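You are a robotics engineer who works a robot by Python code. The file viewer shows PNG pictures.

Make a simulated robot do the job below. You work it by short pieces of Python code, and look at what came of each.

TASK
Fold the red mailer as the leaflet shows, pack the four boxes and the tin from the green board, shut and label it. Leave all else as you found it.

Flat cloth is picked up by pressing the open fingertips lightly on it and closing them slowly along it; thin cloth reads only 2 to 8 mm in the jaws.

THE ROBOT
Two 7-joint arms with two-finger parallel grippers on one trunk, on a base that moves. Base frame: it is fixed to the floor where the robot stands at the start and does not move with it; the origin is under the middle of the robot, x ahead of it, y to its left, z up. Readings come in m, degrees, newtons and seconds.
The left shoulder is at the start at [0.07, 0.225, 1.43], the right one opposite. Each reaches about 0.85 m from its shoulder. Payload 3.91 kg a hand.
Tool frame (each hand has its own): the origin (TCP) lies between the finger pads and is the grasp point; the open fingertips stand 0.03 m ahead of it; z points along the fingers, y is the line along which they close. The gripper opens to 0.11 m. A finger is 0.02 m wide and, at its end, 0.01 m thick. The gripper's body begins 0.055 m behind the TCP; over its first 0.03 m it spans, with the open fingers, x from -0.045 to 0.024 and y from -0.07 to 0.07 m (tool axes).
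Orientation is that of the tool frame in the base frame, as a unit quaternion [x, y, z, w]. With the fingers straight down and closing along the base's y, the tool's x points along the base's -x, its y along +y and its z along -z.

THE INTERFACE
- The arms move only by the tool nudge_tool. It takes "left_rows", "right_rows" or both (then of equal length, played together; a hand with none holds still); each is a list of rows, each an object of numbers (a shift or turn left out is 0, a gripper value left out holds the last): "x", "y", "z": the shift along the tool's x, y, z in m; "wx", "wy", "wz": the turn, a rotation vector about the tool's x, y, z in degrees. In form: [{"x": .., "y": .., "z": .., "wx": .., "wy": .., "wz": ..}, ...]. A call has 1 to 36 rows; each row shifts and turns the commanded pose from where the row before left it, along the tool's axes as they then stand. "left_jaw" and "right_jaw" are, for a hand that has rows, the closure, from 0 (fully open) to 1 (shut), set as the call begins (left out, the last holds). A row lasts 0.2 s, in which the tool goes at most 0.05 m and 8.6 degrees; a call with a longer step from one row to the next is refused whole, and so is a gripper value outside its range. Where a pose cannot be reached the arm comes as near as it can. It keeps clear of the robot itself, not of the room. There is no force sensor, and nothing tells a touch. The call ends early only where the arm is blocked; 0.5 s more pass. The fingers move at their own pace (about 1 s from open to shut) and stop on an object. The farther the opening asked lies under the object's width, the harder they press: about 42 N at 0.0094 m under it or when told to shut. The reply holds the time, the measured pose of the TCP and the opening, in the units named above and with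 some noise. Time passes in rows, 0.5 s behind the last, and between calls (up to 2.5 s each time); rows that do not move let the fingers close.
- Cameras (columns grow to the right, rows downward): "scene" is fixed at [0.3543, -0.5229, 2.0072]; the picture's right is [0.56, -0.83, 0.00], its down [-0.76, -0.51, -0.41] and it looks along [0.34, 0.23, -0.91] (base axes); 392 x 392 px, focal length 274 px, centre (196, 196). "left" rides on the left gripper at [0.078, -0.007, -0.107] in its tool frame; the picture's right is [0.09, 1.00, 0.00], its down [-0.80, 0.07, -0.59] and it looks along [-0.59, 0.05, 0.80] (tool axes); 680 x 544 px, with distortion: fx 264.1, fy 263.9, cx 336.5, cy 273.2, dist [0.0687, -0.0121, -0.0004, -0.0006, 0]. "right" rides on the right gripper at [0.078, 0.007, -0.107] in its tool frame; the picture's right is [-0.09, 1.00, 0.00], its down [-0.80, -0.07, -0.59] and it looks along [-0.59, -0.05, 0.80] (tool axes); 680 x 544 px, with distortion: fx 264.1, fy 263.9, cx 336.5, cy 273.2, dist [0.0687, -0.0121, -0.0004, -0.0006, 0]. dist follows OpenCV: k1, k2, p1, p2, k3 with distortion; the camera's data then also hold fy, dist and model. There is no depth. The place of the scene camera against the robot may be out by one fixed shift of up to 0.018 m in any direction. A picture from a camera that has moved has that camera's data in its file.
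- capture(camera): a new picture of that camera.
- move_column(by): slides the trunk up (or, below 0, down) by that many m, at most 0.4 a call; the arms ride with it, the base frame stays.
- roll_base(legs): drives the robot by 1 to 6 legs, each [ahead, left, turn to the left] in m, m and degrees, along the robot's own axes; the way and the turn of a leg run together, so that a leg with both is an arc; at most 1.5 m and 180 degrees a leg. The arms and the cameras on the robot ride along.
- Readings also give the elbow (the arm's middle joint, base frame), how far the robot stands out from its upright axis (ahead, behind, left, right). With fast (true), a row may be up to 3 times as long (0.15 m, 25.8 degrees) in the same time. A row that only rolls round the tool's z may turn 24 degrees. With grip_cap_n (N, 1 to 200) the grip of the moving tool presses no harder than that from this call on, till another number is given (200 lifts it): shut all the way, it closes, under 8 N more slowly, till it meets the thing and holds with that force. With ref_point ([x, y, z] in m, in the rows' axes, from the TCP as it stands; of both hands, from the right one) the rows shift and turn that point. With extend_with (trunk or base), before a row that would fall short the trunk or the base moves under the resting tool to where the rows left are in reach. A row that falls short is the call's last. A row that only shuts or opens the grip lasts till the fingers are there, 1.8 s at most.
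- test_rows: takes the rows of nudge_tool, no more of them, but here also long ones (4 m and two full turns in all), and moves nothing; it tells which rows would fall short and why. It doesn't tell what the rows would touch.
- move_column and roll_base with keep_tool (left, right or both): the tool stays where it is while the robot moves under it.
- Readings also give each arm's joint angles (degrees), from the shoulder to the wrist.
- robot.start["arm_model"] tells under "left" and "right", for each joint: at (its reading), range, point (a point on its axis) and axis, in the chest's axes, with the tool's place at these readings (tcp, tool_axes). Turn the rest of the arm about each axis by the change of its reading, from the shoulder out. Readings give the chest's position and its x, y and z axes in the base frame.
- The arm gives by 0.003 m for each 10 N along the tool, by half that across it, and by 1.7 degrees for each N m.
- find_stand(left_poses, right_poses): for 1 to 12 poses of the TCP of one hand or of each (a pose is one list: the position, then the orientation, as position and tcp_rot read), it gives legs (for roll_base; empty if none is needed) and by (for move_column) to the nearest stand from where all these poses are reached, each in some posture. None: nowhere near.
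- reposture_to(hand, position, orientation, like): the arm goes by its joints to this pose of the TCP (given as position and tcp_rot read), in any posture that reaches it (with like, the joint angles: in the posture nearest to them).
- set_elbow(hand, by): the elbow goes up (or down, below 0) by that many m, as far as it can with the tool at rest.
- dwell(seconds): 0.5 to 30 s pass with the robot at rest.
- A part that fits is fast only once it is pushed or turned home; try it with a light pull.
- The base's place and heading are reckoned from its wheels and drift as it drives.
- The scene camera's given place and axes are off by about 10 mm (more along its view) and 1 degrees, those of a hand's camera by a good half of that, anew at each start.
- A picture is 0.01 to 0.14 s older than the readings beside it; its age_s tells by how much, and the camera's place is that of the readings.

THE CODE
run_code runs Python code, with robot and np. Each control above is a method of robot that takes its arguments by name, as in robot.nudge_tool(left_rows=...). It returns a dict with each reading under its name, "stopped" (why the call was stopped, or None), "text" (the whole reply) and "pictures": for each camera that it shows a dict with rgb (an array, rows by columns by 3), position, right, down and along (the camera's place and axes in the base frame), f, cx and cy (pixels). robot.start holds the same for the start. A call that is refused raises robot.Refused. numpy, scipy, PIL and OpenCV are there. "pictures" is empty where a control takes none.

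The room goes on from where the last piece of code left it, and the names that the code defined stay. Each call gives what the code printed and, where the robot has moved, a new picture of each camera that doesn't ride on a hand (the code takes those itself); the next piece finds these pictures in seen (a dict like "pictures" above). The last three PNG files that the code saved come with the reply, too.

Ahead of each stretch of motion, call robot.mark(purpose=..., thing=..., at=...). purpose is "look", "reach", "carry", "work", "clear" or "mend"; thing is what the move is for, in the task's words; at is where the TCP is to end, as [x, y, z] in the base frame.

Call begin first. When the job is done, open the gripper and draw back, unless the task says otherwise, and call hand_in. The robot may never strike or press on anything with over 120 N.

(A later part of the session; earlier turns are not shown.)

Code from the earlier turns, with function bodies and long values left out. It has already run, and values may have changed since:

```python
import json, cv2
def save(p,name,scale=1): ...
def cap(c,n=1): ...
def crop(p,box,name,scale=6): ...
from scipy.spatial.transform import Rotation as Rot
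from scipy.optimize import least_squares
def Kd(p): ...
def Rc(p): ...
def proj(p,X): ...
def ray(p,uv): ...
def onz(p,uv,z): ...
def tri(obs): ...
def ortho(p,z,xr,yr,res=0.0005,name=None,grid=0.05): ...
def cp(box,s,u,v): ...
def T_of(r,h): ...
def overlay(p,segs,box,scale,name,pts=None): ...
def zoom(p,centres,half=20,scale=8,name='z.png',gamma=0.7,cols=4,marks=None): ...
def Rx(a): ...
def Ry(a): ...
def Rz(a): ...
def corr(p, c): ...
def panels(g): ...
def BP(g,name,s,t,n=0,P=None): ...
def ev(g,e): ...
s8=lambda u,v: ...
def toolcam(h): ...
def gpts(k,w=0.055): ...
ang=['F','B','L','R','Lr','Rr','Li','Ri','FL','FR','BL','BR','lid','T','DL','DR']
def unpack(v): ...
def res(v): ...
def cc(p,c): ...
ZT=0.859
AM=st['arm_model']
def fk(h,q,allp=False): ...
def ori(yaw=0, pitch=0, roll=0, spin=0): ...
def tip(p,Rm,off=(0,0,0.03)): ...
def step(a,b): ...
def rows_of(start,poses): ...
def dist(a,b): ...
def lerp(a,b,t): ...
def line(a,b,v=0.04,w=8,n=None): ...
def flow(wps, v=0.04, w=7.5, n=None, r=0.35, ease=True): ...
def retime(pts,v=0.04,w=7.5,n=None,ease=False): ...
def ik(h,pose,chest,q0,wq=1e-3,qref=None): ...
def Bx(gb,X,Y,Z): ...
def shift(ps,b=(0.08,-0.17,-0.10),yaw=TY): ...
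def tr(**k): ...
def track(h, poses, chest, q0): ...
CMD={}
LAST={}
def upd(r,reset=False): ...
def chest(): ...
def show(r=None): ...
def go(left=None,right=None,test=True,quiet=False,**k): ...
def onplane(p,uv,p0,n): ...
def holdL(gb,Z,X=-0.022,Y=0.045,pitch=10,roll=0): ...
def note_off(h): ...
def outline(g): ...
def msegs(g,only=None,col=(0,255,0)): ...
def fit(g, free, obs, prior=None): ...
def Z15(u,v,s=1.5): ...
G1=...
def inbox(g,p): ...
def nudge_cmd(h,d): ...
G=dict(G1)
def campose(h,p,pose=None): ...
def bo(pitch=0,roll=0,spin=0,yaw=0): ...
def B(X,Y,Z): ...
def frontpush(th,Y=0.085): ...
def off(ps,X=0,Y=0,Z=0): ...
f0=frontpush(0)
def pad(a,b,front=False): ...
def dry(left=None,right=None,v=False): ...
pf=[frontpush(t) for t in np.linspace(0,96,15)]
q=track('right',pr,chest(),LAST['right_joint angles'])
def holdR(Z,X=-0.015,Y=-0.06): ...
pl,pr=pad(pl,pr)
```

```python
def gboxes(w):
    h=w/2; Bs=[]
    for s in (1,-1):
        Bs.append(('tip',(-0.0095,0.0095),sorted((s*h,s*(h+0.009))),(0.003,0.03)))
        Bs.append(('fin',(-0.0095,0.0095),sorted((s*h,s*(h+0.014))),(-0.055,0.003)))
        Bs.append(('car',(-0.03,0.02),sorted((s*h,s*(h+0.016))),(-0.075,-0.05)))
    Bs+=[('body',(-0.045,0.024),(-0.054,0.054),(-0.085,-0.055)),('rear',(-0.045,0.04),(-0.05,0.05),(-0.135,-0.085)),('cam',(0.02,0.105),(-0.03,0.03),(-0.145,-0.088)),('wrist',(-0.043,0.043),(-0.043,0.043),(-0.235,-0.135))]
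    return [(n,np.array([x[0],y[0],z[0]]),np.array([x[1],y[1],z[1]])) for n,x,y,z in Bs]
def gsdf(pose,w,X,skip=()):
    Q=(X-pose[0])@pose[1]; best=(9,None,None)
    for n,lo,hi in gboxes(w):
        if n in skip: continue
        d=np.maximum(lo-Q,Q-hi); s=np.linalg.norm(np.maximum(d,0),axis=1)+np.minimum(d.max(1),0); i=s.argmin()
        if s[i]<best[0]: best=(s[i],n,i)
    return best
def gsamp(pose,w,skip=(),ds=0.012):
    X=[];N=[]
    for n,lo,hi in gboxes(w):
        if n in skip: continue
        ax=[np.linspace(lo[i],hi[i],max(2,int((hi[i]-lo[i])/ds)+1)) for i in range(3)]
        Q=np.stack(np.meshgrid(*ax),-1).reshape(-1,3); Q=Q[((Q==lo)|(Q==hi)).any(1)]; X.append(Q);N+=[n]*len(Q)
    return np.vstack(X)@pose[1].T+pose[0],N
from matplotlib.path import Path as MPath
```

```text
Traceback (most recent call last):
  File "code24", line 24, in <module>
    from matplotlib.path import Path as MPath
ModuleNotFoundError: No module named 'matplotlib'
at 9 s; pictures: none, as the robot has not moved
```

```python
def psamp(g,skip=(),ds=0.005):
    P=panels(g); X=[];N=[]
    for n,pl_ in outline(g).items():
        if n in skip: continue
        a=np.array(pl_); Q=[]
        for i in range(len(a)):
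            p,q=a[i],a[(i+1)%len(a)]; Q+=list(np.linspace(p,q,max(2,int(np.linalg.norm(q-p)/0.003))))
        cont=(a*1e4).astype(np.float32)
        for s in np.arange(a[:,0].min(),a[:,0].max(),ds*1.6):
            for t in np.arange(a[:,1].min(),a[:,1].max(),ds*1.6):
                if cv2.pointPolygonTest(cont,(float(s*1e4),float(t*1e4)),False)>0: Q.append((s,t))
        Q=np.array(Q); o,al,ou,nn=P[n]
        X.append((o+Q[:,:1]*al+Q[:,1:]*ou)@Rz(g['yaw']).T+[g['x'],g['y'],g['z']]); N+=[n]*len(Q)
    return np.vstack(X),np.array(N)
def forearm(h,q):
    cp_,cR=chest(); p,Rm,pts,axs=fk(h,q[:7],True); P=pts@cR.T+cp_
    return np.vstack([np.linspace(P[3],P[4],12),np.linspace(P[4],P[5],4)])
def handhand(pl,pr,wl,wr):
    pl,pr=pad(pl or [CMD['left']],pr or [CMD['right']])
    ql=track('left',pl,chest(),LAST['left_joint angles']); qr=track('right',pr,chest(),LAST['right_joint angles']); out=[]
    for i,(a,b) in enumerate(zip(pl,pr)):
        X,N=gsamp(a,wl); d,n,j=gsdf(b,wr,X); best=(d,N[j],n)
        fl,fr=forearm('left',ql[i]),forearm('right',qr[i])
        d,n,_=gsdf(b,wr,fl); best=min(best,(d-0.045,'arm',n)); d,n,_=gsdf(a,wl,fr); best=min(best,(d-0.045,n,'arm'))
        best=min(best,(np.linalg.norm(fl[:,None]-fr[None],axis=2).min()-0.09,'arm','arm'))
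        out.append((round(best[0],3),i)+best[1:])
    print('hands',min(out))
def handbox(path,w,gs,skipg=(),skipp=(),v=False):
    out=[]; same=isinstance(gs,dict)
    if same: X,N=psamp(gs,skipp)
    for i,a in enumerate(path):
        if not same: X,N=psamp(gs[i],skipp)
        d,n,j=gsdf(a,w,X,skipg); Y,M=gsamp(a,w,('tip',)); on=Y[:,0]>0.413-0.046*Y[:,1]
        k=np.where(on,Y[:,2],9).argmin()
        out.append((round(float(d),3),i,n,str(N[j]),round(float(Y[k,2]-ZT),3) if on.any() else 9,M[k]))
    if v:
        for o in out: print('  ',o)
    print('box',min(out)[:4],'table',min((o[4],o[1],o[5]) for o in out))
handhand(pl+pf,pr,0.03,0.0)
handbox(pl[1:],0.02,G); handbox(pr[:-3],0,G)
handbox(pf,0,[dict(G,F=t) for t in np.linspace(0,96,15)],v=True)
handbox([pr[-1]]*2,0,[dict(G,F=t) for t in (96,125)],skipp=('floor',),v=True)
```

```text
hands (np.float64(0.055), 4, 'body', 'body')
box (0.004, 12, 'tip', 'F') table (0.049, 0, 'fin')
box (0.012, 11, 'tip', 'floor') table (0.039, 11, 'fin')
   (0.0, 0, 'tip', 'F', 9, 'fin')
   (0.0, 1, 'tip', 'F', 9, 'fin')
   (0.001, 2, 'tip', 'F', 9, 'fin')
   (0.001, 3, 'tip', 'F', 9, 'fin')
   (0.001, 4, 'tip', 'F', 9, 'fin')
   (0.001, 5, 'tip', 'F', 9, 'fin')
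   (0.001, 6, 'tip', 'F', 0.128, 'body')
   (0.001, 7, 'tip', 'F', 0.132, 'body')
   (0.001, 8, 'tip', 'F', 0.135, 'body')
   (0.001, 9, 'tip', 'F', 0.138, 'body')
   (0.001, 10, 'tip', 'F', 0.134, 'car')
   (0.001, 11, 'tip', 'F', 0.079, 'fin')
   (0.001, 12, 'tip', 'F', 0.078, 'fin')
   (0.002, 13, 'tip', 'F', 0.079, 'fin')
   (0.002, 14, 'tip', 'F', 0.077, 'fin')
box (0.0, 0, 'tip', 'F') table (0.077, 14, 'fin')
   (0.015, 0, 'body', 'FR', 0.023, 'fin')
   (0.01, 1, 'fin', 'F', 0.023, 'fin')
box (0.01, 1, 'fin', 'F') table (0.023, 0, 'fin')
at 9 s; pictures: none, as the robot has not moved
```

```python
robot.mark(purpose='reach',thing='red mailer, front wall',at=pl[-1][0].tolist())
r=go(pl,pr,left_jaw=1.0); note_off('left')
L4=cap('left',3); R4=cap('right',3)
overlay(campose('left',L4),msegs(G),(0,0,680,420),2,'a.png'); overlay(cc(R4,'right'),msegs(G),(0,0,680,420),2,'b.png')
```

```text
EXTRA ["left joints allow a turn about the tool's z of: [300.0, -120.0]", "right joints allow a turn about the tool's z of: [30.0, -30.0]", 'stopped in row 11 (right hand): the arm was blocked; the commanded pose is now the measured one']
left pos [ 0.3485 -0.0495  0.9165] meas-cmd mm [-10.4 -14.3  50.1] deg [-0.4  1.  -1.9] w 0.0 q [ 25  42 -97 128  58 -93  56]
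right pos [ 0.5489 -0.1793  0.9252] meas-cmd mm [ -5.8 -66.7  35.2] deg [-2.  -2.5 -2.2] w 0.0001 q [  0 -10 -20 100  19 -90  -8]
t 12.7 stopped stopped in row 11 (right hand): the arm was blocked; the commanded pose is now the measured one base [0.0785, -0.167, 2.9] chest [0.083, -0.1671, 1.3406]
Traceback (most recent call last):
  File "code26", line 3, in <module>
    r=go(pl,pr,left_jaw=1.0); note_off('left')
  File "code16", line 28, in go
    show(r); raise RuntimeError('stopped: '+str(r['stopped']))
             ^^^^^^^^^^^^^^^^^^^^^^^^^^^^^^^^^^^^^^^^^^^^^^^^^
RuntimeError: stopped: stopped in row 11 (right hand): the arm was blocked; the commanded pose is now the measured one
at 13 s; pictures: scene
```

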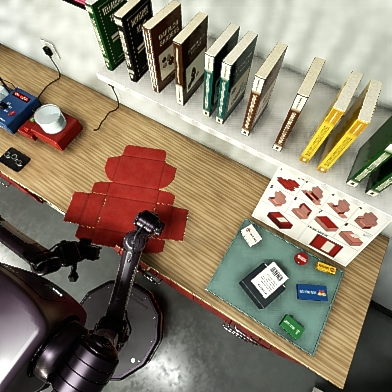

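```python
print(LAST['text'])
upd(LAST,True)
for h in ('left','right'):
    cp_,cR=chest(); p,Rm,pts,axs=fk(h,LAST[h+'_joint angles'],True); print(h,(cR@p+cp_).round(4),(pts@cR.T+cp_).round(3).tolist(), inbox(G,CMD[h][0]+CMD[h][1]@[0,0,0.03]).round(3))
S4=cap('scene',3); crop(S4,(0,130,230,392),'s.png',4.5)
L4=cap('left',3); R4=cap('right',3)
overlay(campose('left',L4),msegs(G),(0,0,680,420),2,'a.png'); overlay(cc(R4,'right'),msegs(G),(0,0,680,420),2,'b.png')
dry(None,line(CMD['right'],holdR(0),0.02),v=True)
```

```text
clock: 12.7
left_position: [0.3485, -0.0495, 0.9165]
left_tcp_rot: [-0.188, 0.968, 0.032, 0.161]
left_gripper_width: 0.0
left_joint angles: [25.3, 41.9, -97.3, 128.0, 57.6, -93.4, 55.5]
left_elbow: [0.2288, 0.2501, 1.1283]
right_position: [0.5489, -0.1793, 0.9252]
right_tcp_rot: [-0.095, 0.985, 0.11, 0.093]
right_gripper_width: 0.0001
right_joint angles: [0.5, -9.8, -19.8, 100.1, 19.3, -89.9, -8.3]
right_elbow: [0.1817, -0.331, 1.0476]
left joints allow a turn about the tool's z of: [300.0, -120.0]
right joints allow a turn about the tool's z of: [30.0, -30.0]
trunk travel left (down, up): [-0.835, 0.105]
robot x, y, heading: [0.0785, -0.167, 2.9]
stands out: [0.504, 0.265, 0.479, 0.288]
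chest position: [0.083, -0.1671, 1.3406]
chest axes: [[0.9987, 0.0519, -0.0022], [-0.0519, 0.9987, -0.0007], [0.0022, 0.0008, 1.0]]
stopped in row 11 (right hand): the arm was blocked; the commanded pose is now the measured one
left [ 0.3467 -0.051   0.9171] [[0.141, -0.01, 1.341], [0.137, 0.06, 1.341], [0.163, 0.121, 1.28], [0.226, 0.25, 1.126], [0.23, -0.032, 1.079], [0.289, -0.074, 1.097], [0.306, -0.068, 1.045]] [-0.165  0.076  0.026]
right [ 0.5461 -0.1809  0.9262] [[0.157, -0.32, 1.341], [0.161, -0.39, 1.341], [0.161, -0.374, 1.252], [0.179, -0.331, 1.046], [0.441, -0.228, 1.095], [0.515, -0.226, 1.108], [0.524, -0.213, 1.056]] [-0.037 -0.119  0.034]
right hand would fall short: row 1, 2, 3, 4 (row 1: the arm would meet the robot's body; short by 0.017 m and 1.0 degrees; another posture of the arm reaches the last pose; with extend_with the robot looks for a place from which the rows are in reach)
right 4 end [  5. -17. -21.  86.  19. -84.  -7.   0.] min [  2. -17. -21.  86.  19. -88.  -8.   0.] max [  5. -12. -20.  96.  19. -84.  -7.   0.]
[[  2. -12. -20.  96.  19. -88.  -8.   0.]
 [  3. -13. -21.  93.  19. -87.  -8.   0.]
 [  4. -15. -21.  89.  19. -85.  -7.   0.]
 [  5. -17. -21.  86.  19. -84.  -7.   0.]]
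at 13 s; pictures: scene, s.png, a.png, b.png
```

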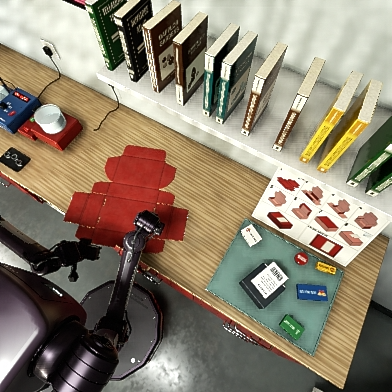

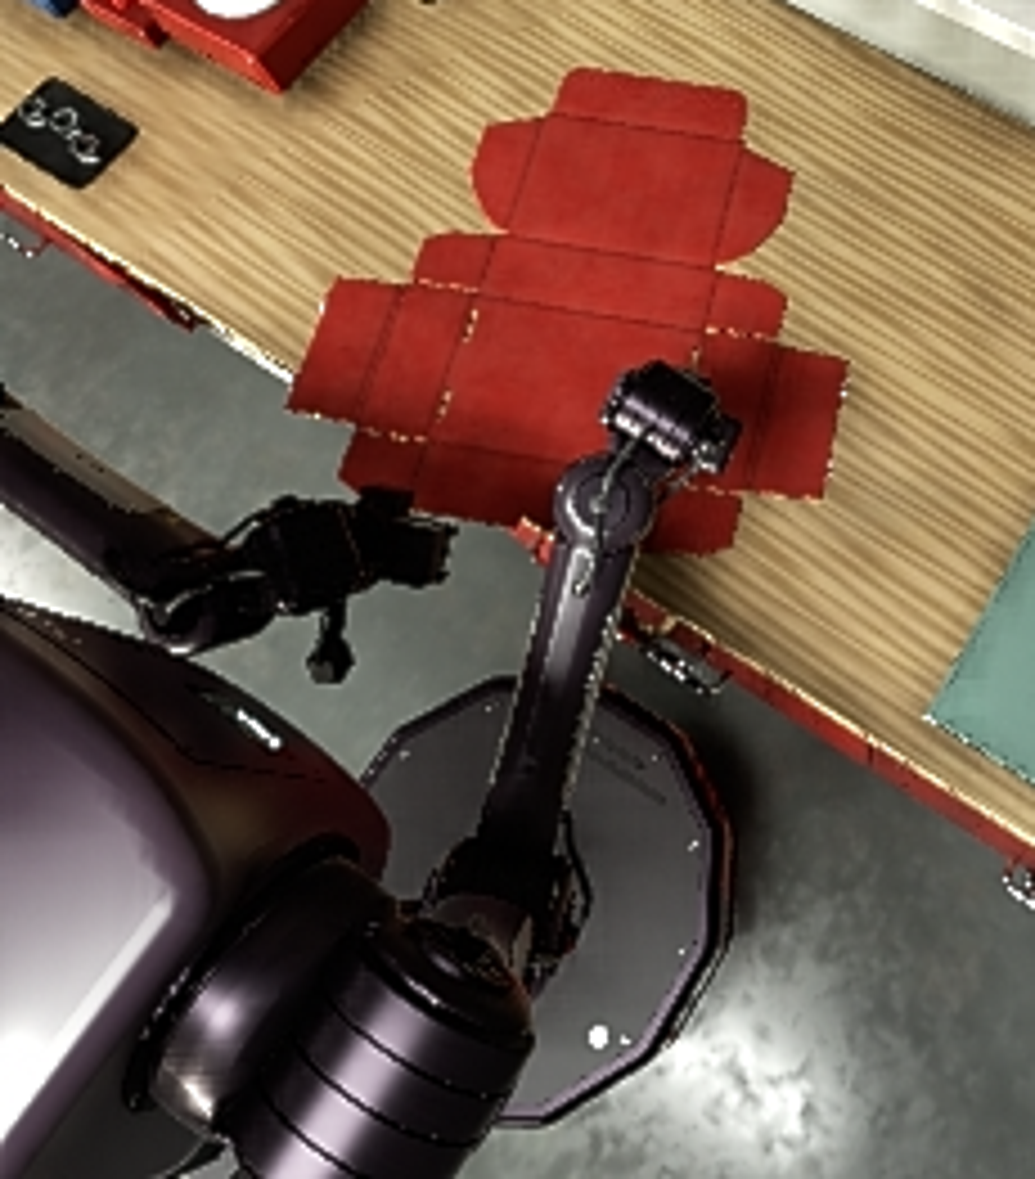

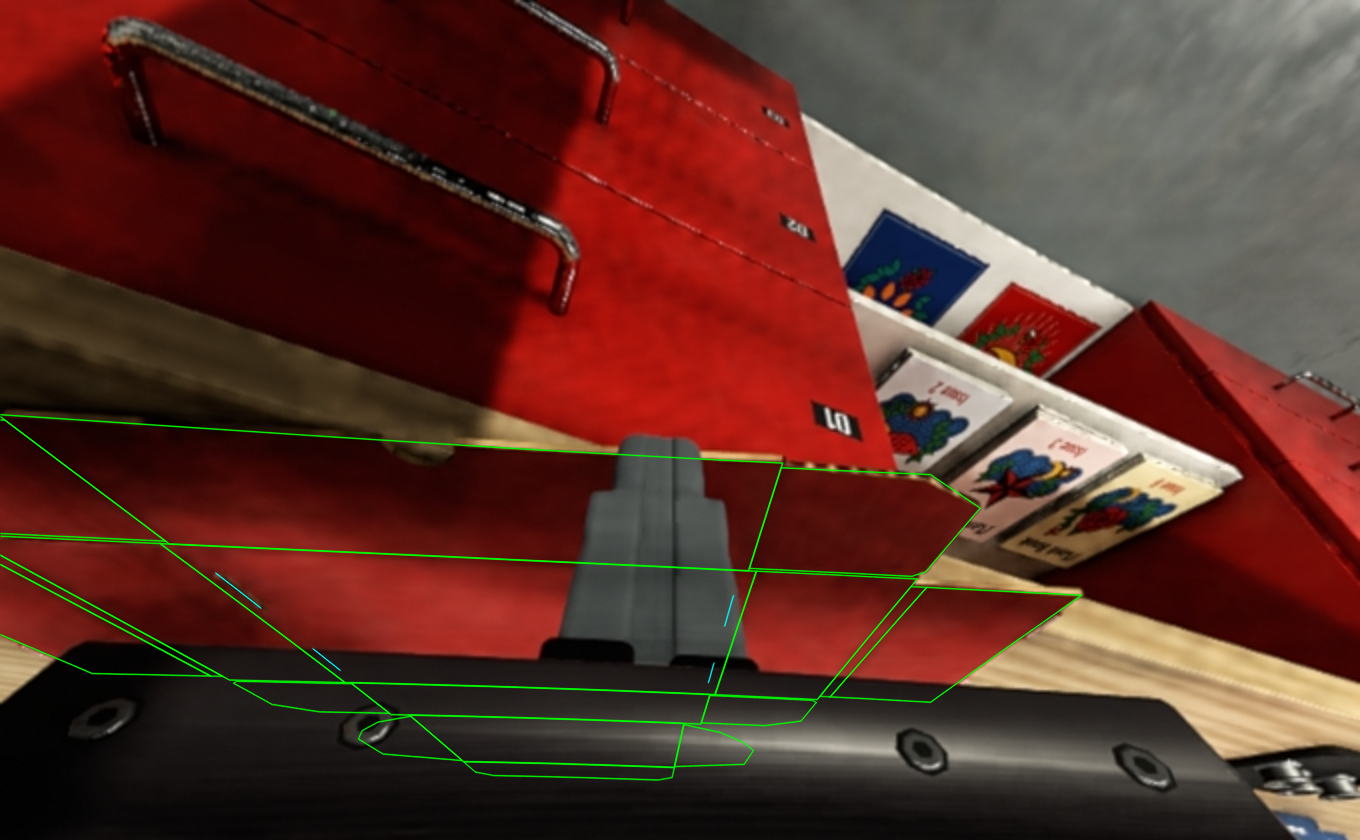

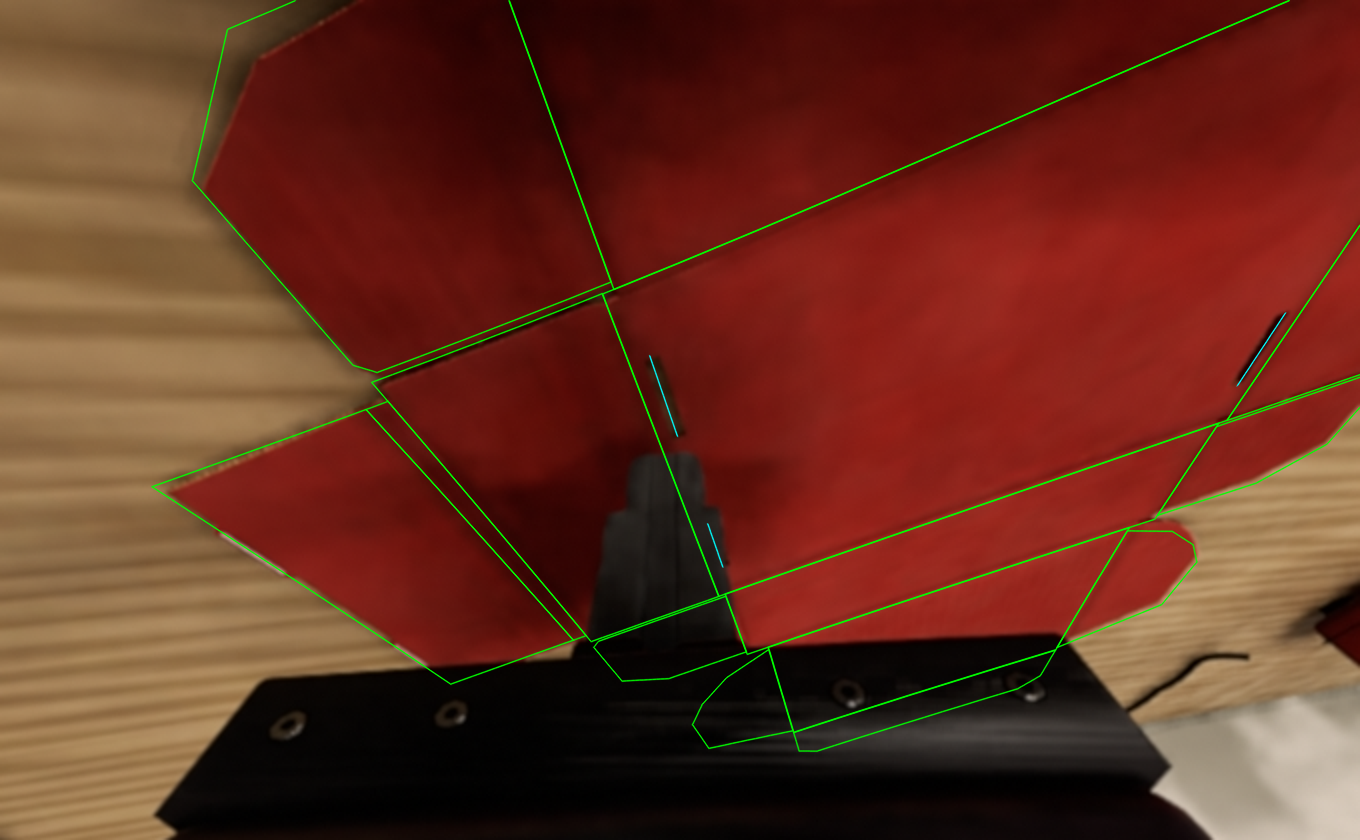

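```python
def ikfix(h,pose,j,val,q0):
    cp_,cR=chest(); pt=cR.T@(pose[0]-cp_); Rt=cR.T@pose[1]; rg=np.array(AM[h]['range']); idx=[i for i in range(7) if i!=j]
    def f(v):
        q=np.insert(v,j,val); p,Rm=fk(h,q); return np.r_[pt-p,0.25*Rot.from_matrix(Rt@Rm.T).as_rotvec()]
    s=least_squares(f,np.clip(np.delete(np.array(q0,float),j),rg[idx,0]+.1,rg[idx,1]-.1),bounds=(rg[idx,0],rg[idx,1]))
    return np.insert(s.x,j,val),np.abs(s.fun).max()
def jpath(h,q0,q1,n=12):
    cp_,cR=chest(); out=[]
    for t in np.linspace(0,1,n):
        p,Rm=fk(h,np.array(q0)*(1-t)+np.array(q1)*t); out.append((cR@p+cp_,cR@Rm))
    return out
def holdR(Z,X=-0.015,Y=-0.06): return tip(B(X,Y,Z),bo(8,-10,0,-10),(0.0093,-0.003,0.03))
q0=LAST['right_joint angles']
for j2 in (0,8,15,22,30):
    q,e=ikfix('right',holdR(0.03),1,j2,[10,j2,-50,90,-10,-80,40])
    jp=jpath('right',q0,q); print(q.round(0),round(e,4),'lowest tip',min((p[0]+p[1]@[0,0,0.03])[2] for p in jp).round(3))
```

```text
[ 31.   0. -33.  73. -84. -67. 106.] 0.0045 lowest tip 0.889
[ 43.   8. -52.  74. -83. -49. 120.] 0.0 lowest tip 0.894
[ 66.  15. -87.  79. -68. -22. 137.] 0.0015 lowest tip 0.894
[ 65.  22. -87.  87. -63. -22. 135.] 0.0184 lowest tip 0.897
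[ 63.  30. -87.  95. -57. -22. 133.] 0.0391 lowest tip 0.897
at 13 s; pictures: none, as the robot has not moved
```

```python
def family(h,pose,vals=range(-70,71,20),pr=True):
    out=[]
    for j5 in vals:
        for q0 in ([10,0,-20,90,0,-85,0],[50,40,-80,90,0,-30,60],[50,40,-80,90,0,-30,-60],[20,-10,40,80,0,-80,-60],[50,40,-100,100,0,-70,140],[50,40,-100,100,0,-70,-140]):
            q,e=ikfix(h,pose,4,j5,q0)
            if e<5e-4 and not any(np.abs(q-o).max()<2 for o in out): out.append(q)
    if pr:
        for q in out: print('   ',q.round(0))
    return out
for pi_,ro in ((8,-10),(8,-25),(8,0),(20,-25)):
    print(pi_,ro); family('right',tip(B(-0.015,-0.06,0.0),bo(pi_,ro,0,-10),(0.0093,-0.003,0.03)))
```

```text
8 -10
    [ 22.  -5. -23.  73. -70. -77.  84.]
    [ 53.  13. -73.  73. -70. -33. 125.]
    [ 15.  -9. -18.  79. -50. -84.  59.]
    [  80.    9. -115.   79.  -50.   -6.  149.]
    [ 11. -11. -19.  82. -30. -86.  40.]
    [  9. -12. -22.  84. -10. -87.  23.]
    [  8. -13. -25.  84.  10. -87.   6.]
    [  9. -15. -27.  82.  30. -86. -12.]
    [ 11. -19. -27.  79.  50. -84. -31.]
8 -25
    [ 15. -13.  -2.  75. -70. -75.  66.]
    [ 34.  14. -45.  75. -70. -36. 103.]
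    [ 10. -20.   3.  80. -50. -83.  40.]
    [ 63.  23. -91.  80. -50.  -8. 128.]
    [  83.   17. -122.   83.  -30.    4.  148.]
    [  95.    6. -144.   85.  -10.    9.  166.]
8 0
    [ 27.  -6. -31.  70. -70. -84.  90.]
    [ 68.   5. -95.  69. -70. -24. 141.]
    [ 20.  -7. -29.  75. -50. -88.  69.]
    [  89.   -4. -128.   75.  -50.    1.  162.]
    [ 17.  -6. -31.  79. -30. -89.  51.]
    [ 15.  -6. -34.  81. -10. -90.  34.]
    [ 15.  -7. -37.  81.  10. -90.  17.]
    [ 15.  -9. -40.  79.  30. -89.   0.]
    [ 17. -12. -42.  75.  50. -88. -18.]
    [ 18. -18. -39.  70.  70. -84. -39.]
20 -25
    [  6.  -2. -16.  89. -50. -62.  60.]
    [ 31.  24. -55.  89. -50. -36. 103.]
    [ -2. -17.  -6.  92. -30. -71.  27.]
    [  70.   27. -108.   92.  -30.  -17.  136.]
    [  92.   12. -140.   93.  -10.  -10.  160.]
at 13 s; pictures: none, as the robot has not moved
```

```python
def holdR(Z,X=-0.015,Y=-0.085): return tip(B(X,Y,Z),bo(8,0,0,-10),(0.0093,0,0.03))
pr=flow([CMD['right'],holdR(0.022,X=-0.018,Y=-0.09),holdR(0.006)],v=0.02,w=4)+line(holdR(0.006),holdR(-0.003),n=2)
pl=flow([CMD['left'],off(f0,-0.022,0,-0.012),off(f0,-0.002,0,-0.006)],v=0.02,w=5,n=len(pr))
dry(pl,pr,v=True); pl,pr=pad(pl,pr); handbox(pl,0,G); handhand(pl+pf,pr,0,0)
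dry(pl+pf,pr)
```

```text
every row is in reach
left 7 end [  5.  39. -78. 119.  58. -82.  43.   0.] min [  5.  39. -95. 119.  58. -92.  43.   0.] max [ 23.  42. -78. 127.  61. -82.  53.   0.]
[[ 23.  42. -95. 127.  59. -92.  53.   0.]
 [ 21.  41. -95. 125.  60. -90.  52.   0.]
 [ 18.  41. -93. 123.  61. -88.  51.   0.]
 [ 15.  40. -91. 121.  61. -85.  50.   0.]
 [ 10.  39. -86. 119.  61. -83.  47.   0.]
 [  6.  39. -80. 119.  59. -82.  44.   0.]
 [  5.  39. -78. 119.  58. -82.  43.   0.]]
right 7 end [ 14.  -7. -36.  81.  22. -89.   3.   0.] min [  3.  -8. -36.  81.  20. -93.  -6.   0.] max [ 15.  -5. -23.  97.  23. -89.   3.   0.]
[[  3.  -8. -23.  97.  20. -90.  -6.   0.]
 [  8.  -6. -28.  93.  21. -91.  -2.   0.]
 [ 12.  -5. -33.  89.  22. -93.   1.   0.]
 [ 15.  -6. -36.  84.  23. -92.   3.   0.]
 [ 15.  -6. -36.  82.  23. -91.   3.   0.]
 [ 14.  -6. -36.  82.  22. -90.   3.   0.]
 [ 14.  -7. -36.  81.  22. -89.   3.   0.]]
box (0.004, 6, 'tip', 'F') table (9, 0, 'fin')
hands (np.float64(0.071), 7, 'body', 'cam')
every row is in reach
left 22 end [-15.  18. -32. 127.  51. -91.   8.   0.] min [-18.  18. -95. 119.  51. -92.   8.   0.] max [ 23.  42. -32. 130.  61. -82.  53.   0.]
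right 22 end [ 14.  -7. -36.  81.  22. -89.   3.   0.] min [  3.  -8. -36.  81.  20. -93.  -6.   0.] max [ 15.  -5. -23.  97.  23. -89.   3.   0.]
at 13 s; pictures: scene
```

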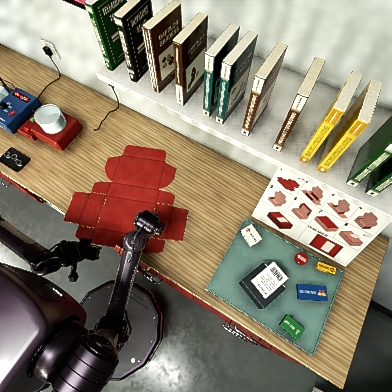

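```python
OFF={'left':[],'right':[]}
robot.mark(purpose='reach',thing='red mailer, front wall',at=pl[-1][0].tolist())
r=go(pl,pr); note_off('left')
L4=cap('left',3); R4=cap('right',3)
overlay(campose('left',L4),msegs(G),(0,0,680,420),2,'a.png'); overlay(cc(R4,'right'),msegs(G),(0,0,680,420),2,'b.png')
```

```text
EXTRA ["left joints allow a turn about the tool's z of: [340.0, -150.0]", "right joints allow a turn about the tool's z of: [20.0, -340.0]"]
left pos [ 0.3586 -0.0369  0.8671] meas-cmd mm [-0.3 -1.7  0.7] deg [ 0.1 -0.1 -0.1] w 0.0 q [  7  39 -80 119  57 -82  46]
right pos [ 0.5653 -0.1314  0.8937] meas-cmd mm [ 0.5 -0.7  3.7] deg [ 0.2 -0.1  0.1] w 0.0001 q [ 14  -6 -36  83  22 -90   3]
t 15.1 stopped None base [0.0785, -0.167, 2.9] chest [0.0818, -0.1674, 1.34]
at 15 s; pictures: scene, a.png, b.png
```

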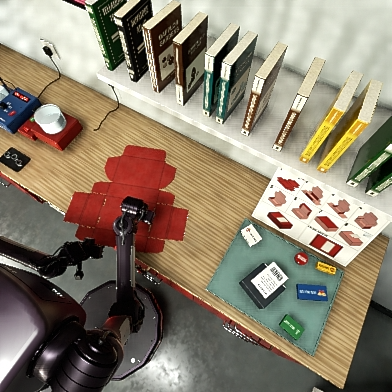

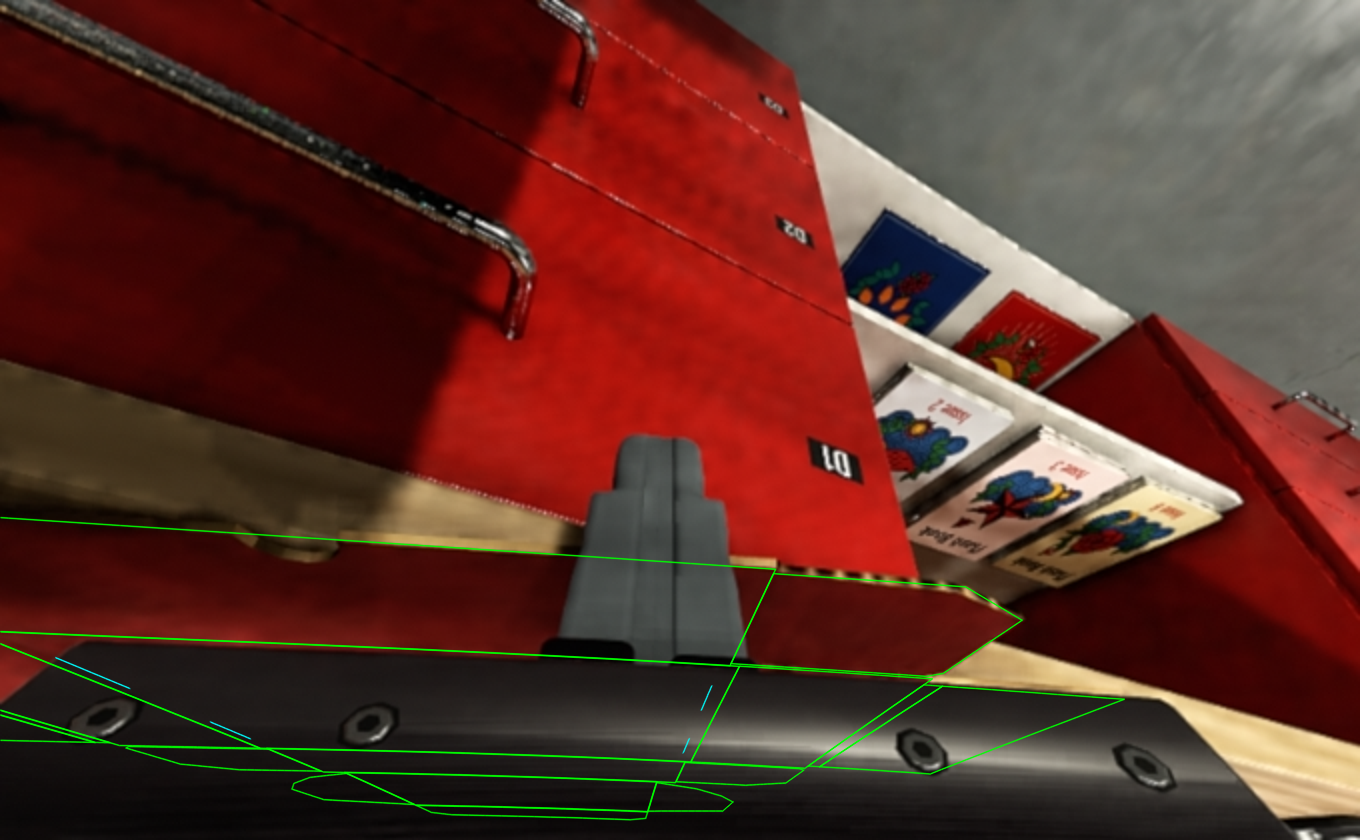

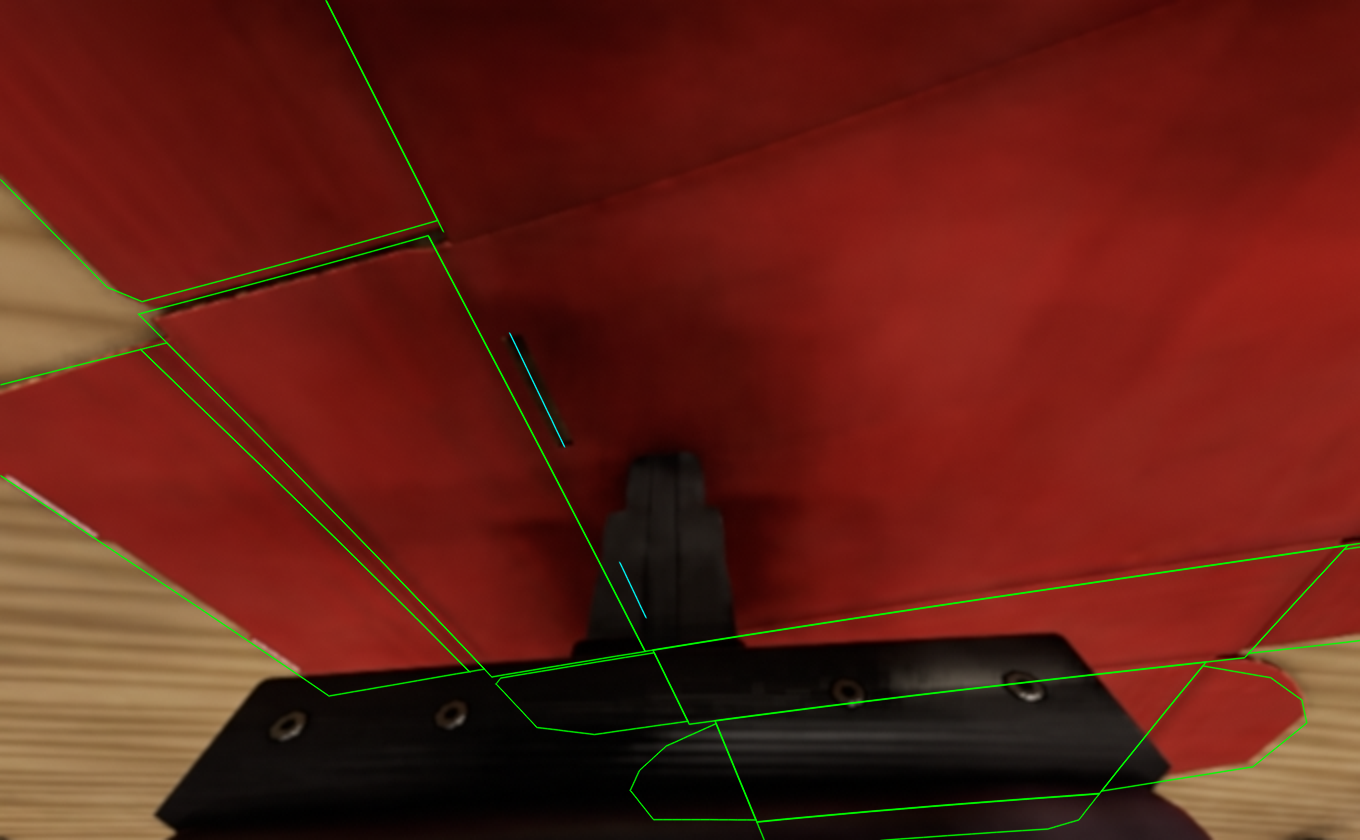

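```python
pf=[frontpush(t) for t in np.linspace(0,97,13)]+[frontpush(t) for t in (97,85,72,60)]
robot.mark(purpose='work',thing='red mailer, front wall',at=frontpush(97)[0].tolist())
r=go(pf); note_off('left')
L5=cap('left',3); R5=cap('right',3)
overlay(campose('left',L5),msegs(dict(G,F=90),['F','FL','FR','floor'])+msegs(dict(G,F=60),['F'],(255,255,0)),(0,0,680,420),2,'a.png'); overlay(cc(R5,'right'),msegs(dict(G,F=90),['F','FL','FR','floor'])+msegs(dict(G,F=60),['F'],(255,255,0)),(0,0,680,420),2,'b.png')
```

```text
EXTRA ["left joints allow a turn about the tool's z of: [280.0, -170.0]"]
left pos [ 0.391  -0.0208  0.9313] meas-cmd mm [ 1.1 -1.4  0.2] deg [ 0.3  0.  -0.1] w 0.0 q [-16  28 -45 130  53 -85  20]
right pos [ 0.5655 -0.1306  0.8934] meas-cmd mm [0.7 0.1 3.4] deg [ 0.2 -0.3  0.1] w 0.0001 q [ 14  -6 -36  83  22 -90   3]
t 19.0 stopped None base [0.0785, -0.167, 2.9] chest [0.0825, -0.1663, 1.3399]
at 19 s; pictures: scene, a.png, b.png
```

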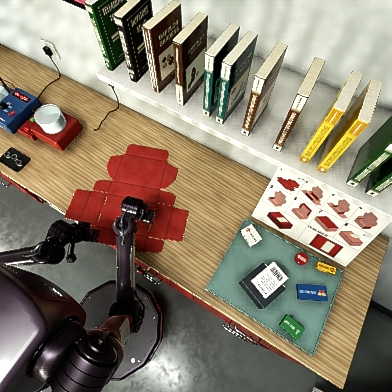

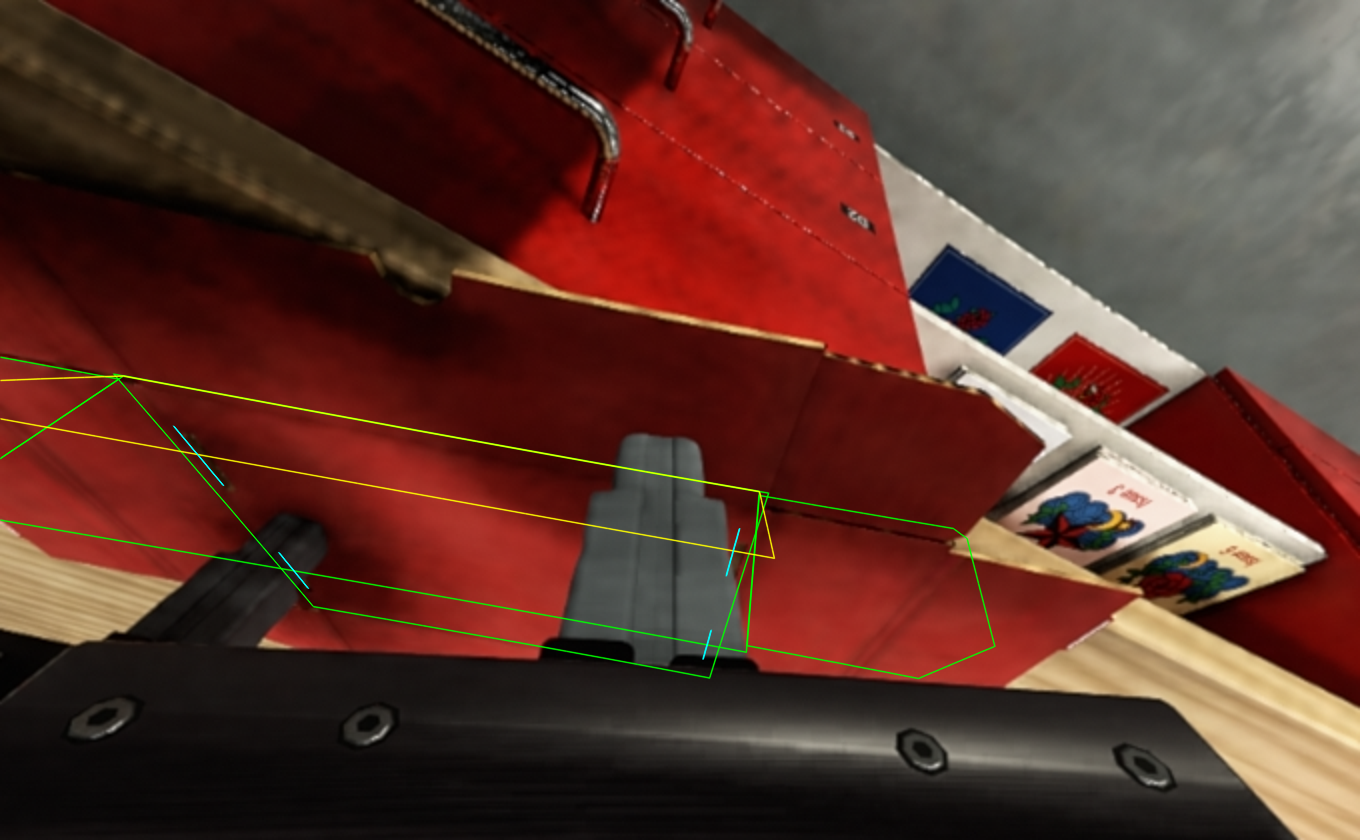

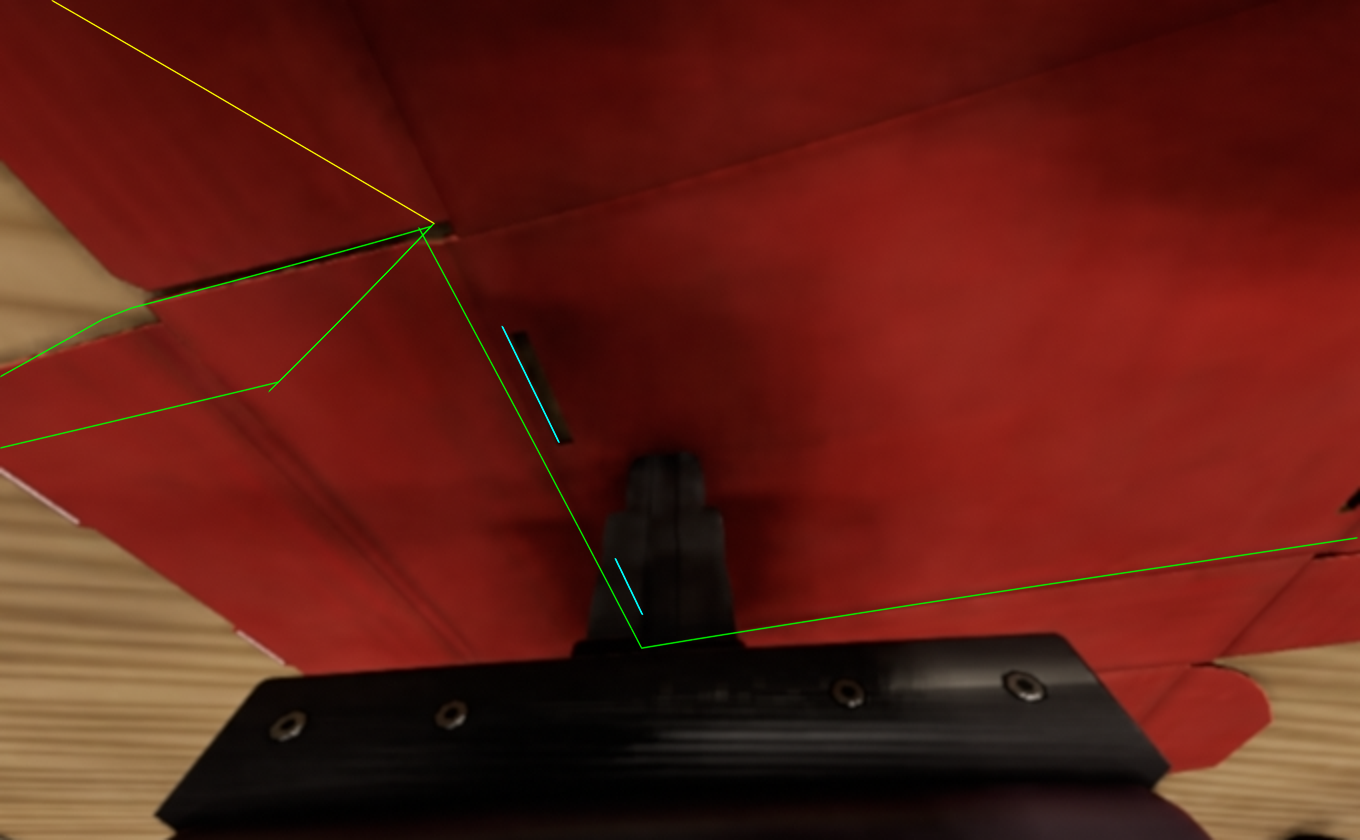

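```python
l5=campose('left',L5); r5=cc(R5,'right')
Z2=lambda u,v:Z15(u,v,2)
ob=[(l5,'F','ae','Hf',*Z2(825,347)),(l5,'F',0,'Hf',*Z2(413,263)),(l5,'FL','ht','le',*Z2(1043,447)),(l5,'floor','-b','-ae',*Z2(133,378)),(l5,'floor','-b','ae',*Z2(768,510)),(l5,'Li','-bi','hi',*Z2(1140,595)),(l5,'L','-bo','H',*Z2(952,545)),(l5,'floor','-s1','-ys',*Z2(229,488)),
(r5,'floor','-b','-ae',*Z2(456,236)),(r5,'floor','-s2','-ys',*Z2(519,334)),(r5,'floor','-s1','-ys',*Z2(566,443)),(r5,'floor','b','ae',*Z2(1313,557)),(r5,'floor','s2','ys',*Z2(1345,510)),(r5,'B','ae','Hb',*Z2(1205,663)),(r5,'R','-bo','H',*Z2(146,300))]
G2=fit(G,['x','y','z','yaw','F','FL','L','R'],ob)
crop(cap('scene',3),(50,130,210,270),'s.png',7)
overlay(l5,msegs(G2),(0,0,680,420),2,'a.png')
```

```text
{'x': 0.5446, 'y': -0.0453, 'z': 0.8607, 'yaw': 22.0592, 'F': -1.0552, 'FL': 1.0147, 'L': 0.0657, 'R': -1.0042} res [-2.4  0.2  0.  -0.1 -0.7  0.3  3.3  1.5 -3.4 -0.7  0.1 -0.2 -0.4  0.3
  1.1 -0.3 -0.  -2.7 -0.9 -1.1  0.4  1.2 -0.1  0.6 -0.7  1.7  4.1  0.4
 -0.3 -0.5]
at 19 s; pictures: s.png, a.png
```

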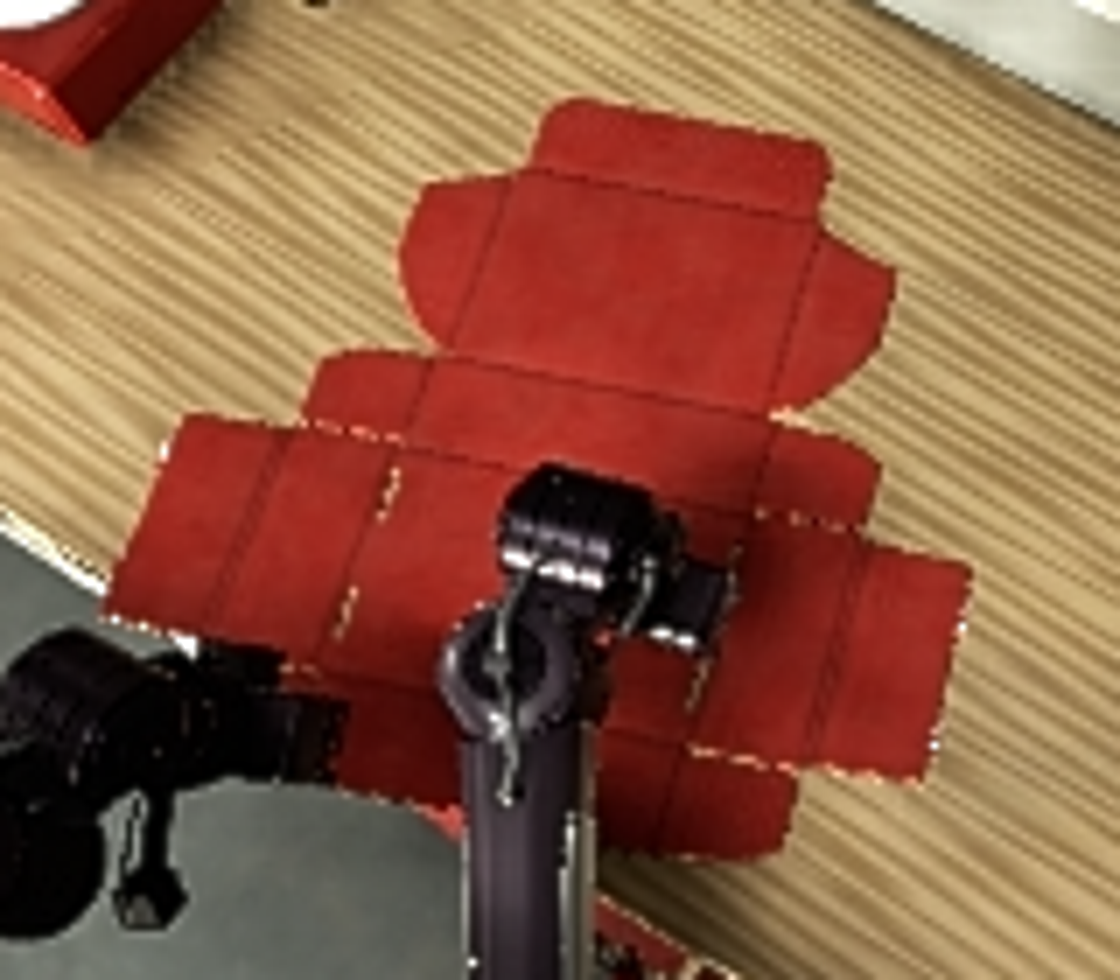

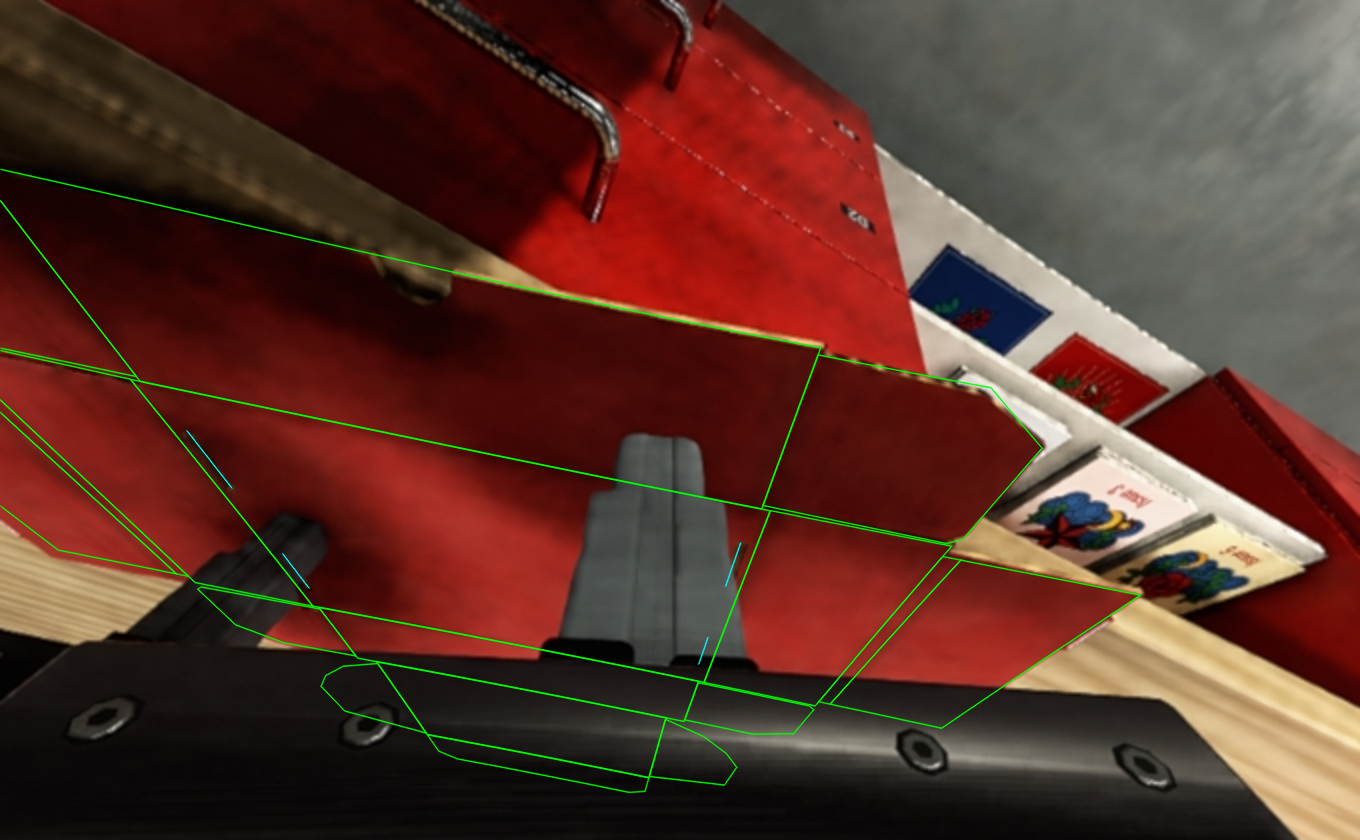

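```python
G=dict(G2); G.update({a:0 for a in ang})
nudge_cmd('left',np.mean(OFF['left'],0)); OFF={'left':[],'right':[]}
ALLP=list(outline(G).keys())
def place(g,name,s,t,Rm,w=0,side=-1,gap=0.002,ref=(0,0,0.03),touch=None):
    # fingertip over (s,t) of a panel, brought along the panel's normal until the hand touches it
    X,N=psamp(g,[n for n in ALLP if n not in (touch or [name])],0.003)
    lo,hi=0.0,0.06
    for i in range(14):
        m=(lo+hi)/2; ps=tip(BP(g,name,s,t,side*m),Rm,ref)
        if gsdf(ps,w,X)[0]>gap: hi=m
        else: lo=m
    return tip(BP(g,name,s,t,side*hi),Rm,ref)
def fp2(th):
    u=min(1,th/90); return place(dict(G,F=th),'F',0.088,0.046,bo(48-36*u**1.3,8*u,0,-25+10*u))
f0=fp2(0); print(inbox(G,f0[0]+f0[1]@[0,0,0.03]), f0[0]+f0[1]@[0,0,0.03])
pl=flow([CMD['left'],off(f0,-0.04,0,0.05),off(f0,-0.04,0,0.0),off(f0,-0.002,0,-0.005)],v=0.022,w=6)
ths=np.linspace(0,97,13); pf=[fp2(t) for t in ths]
dry(pl+pf,v=True); handbox(pl,0,G,v=True); handbox(pf,0,[dict(G,F=t) for t in ths]); handhand(pl+pf,None,0,0)
```

```text
[-0.12361286  0.088      -0.04074463] [ 0.39699375 -0.0101505   0.81992603]
every row is in reach
left 25 end [-24. -12.   4. 127. -35. -91.  31.   0.] min [-31. -12. -61. 112. -35. -91.  13.   0.] max [-18.  46.   4. 132.  56. -26.  48.   0.]
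[[-18.  28. -44. 130.  53. -80.  17.   0.]
 [-21.  31. -47. 131.  53. -73.  17.   0.]
 [-23.  34. -49. 131.  54. -65.  17.   0.]
 [-24.  36. -52. 130.  54. -57.  16.   0.]
 [-25.  38. -55. 129.  55. -50.  15.   0.]
 [-27.  40. -57. 128.  56. -42.  14.   0.]
 [-27.  42. -59. 125.  56. -34.  13.   0.]
 [-28.  42. -61. 121.  56. -27.  14.   0.]
 [-27.  41. -61. 117.  54. -26.  17.   0.]
 [-25.  40. -60. 113.  51. -26.  20.   0.]
 [-23.  41. -58. 112.  48. -27.  23.   0.]
 [-22.  41. -58. 112.  47. -28.  24.   0.]
 [-22.  42. -58. 113.  47. -28.  23.   0.]
 [-23.  42. -57. 117.  47. -32.  22.   0.]
 [-23.  43. -57. 120.  47. -36.  22.   0.]
 [-23.  44. -55. 123.  46. -41.  22.   0.]
 [-23.  45. -54. 126.  44. -46.  24.   0.]
 [-23.  45. -51. 128.  39. -52.  27.   0.]
 [-23.  46. -46. 131.  30. -59.  34.   0.]
 [-26.  43. -35. 132.  12. -64.  43.   0.]
 [-30.  31. -21. 132.  -8. -69.  48.   0.]
 [-31.  15. -10. 131. -24. -75.  45.   0.]
 [-29.  -0.  -2. 130. -33. -82.  39.   0.]
 [-25. -10.   3. 127. -35. -89.  33.   0.]
 [-24. -12.   4. 127. -35. -91.  31.   0.]]
   (0.035, 0, 'tip', 'F', 0.139, 'body')
   (0.03, 1, 'tip', 'F', 9, 'fin')
   (0.025, 2, 'tip', 'F', 9, 'fin')
   (0.021, 3, 'tip', 'F', 9, 'fin')
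   (0.018, 4, 'tip', 'F', 9, 'fin')
   (0.017, 5, 'tip', 'F', 9, 'fin')
   (0.015, 6, 'tip', 'F', 9, 'fin')
   (0.011, 7, 'tip', 'F', 9, 'fin')
   (0.02, 8, 'tip', 'F', 9, 'fin')
   (0.024, 9, 'fin', 'F', 9, 'fin')
   (0.012, 10, 'fin', 'F', 9, 'fin')
   (0.007, 11, 'fin', 'F', 9, 'fin')
box (0.007, 11, 'fin', 'F') table (0.139, 0, 'body')
box (0.002, 0, 'fin', 'F') table (0.069, 9, 'fin')
hands (np.float64(0.072), 24, 'body', 'rear')
at 19 s; pictures: scene
```

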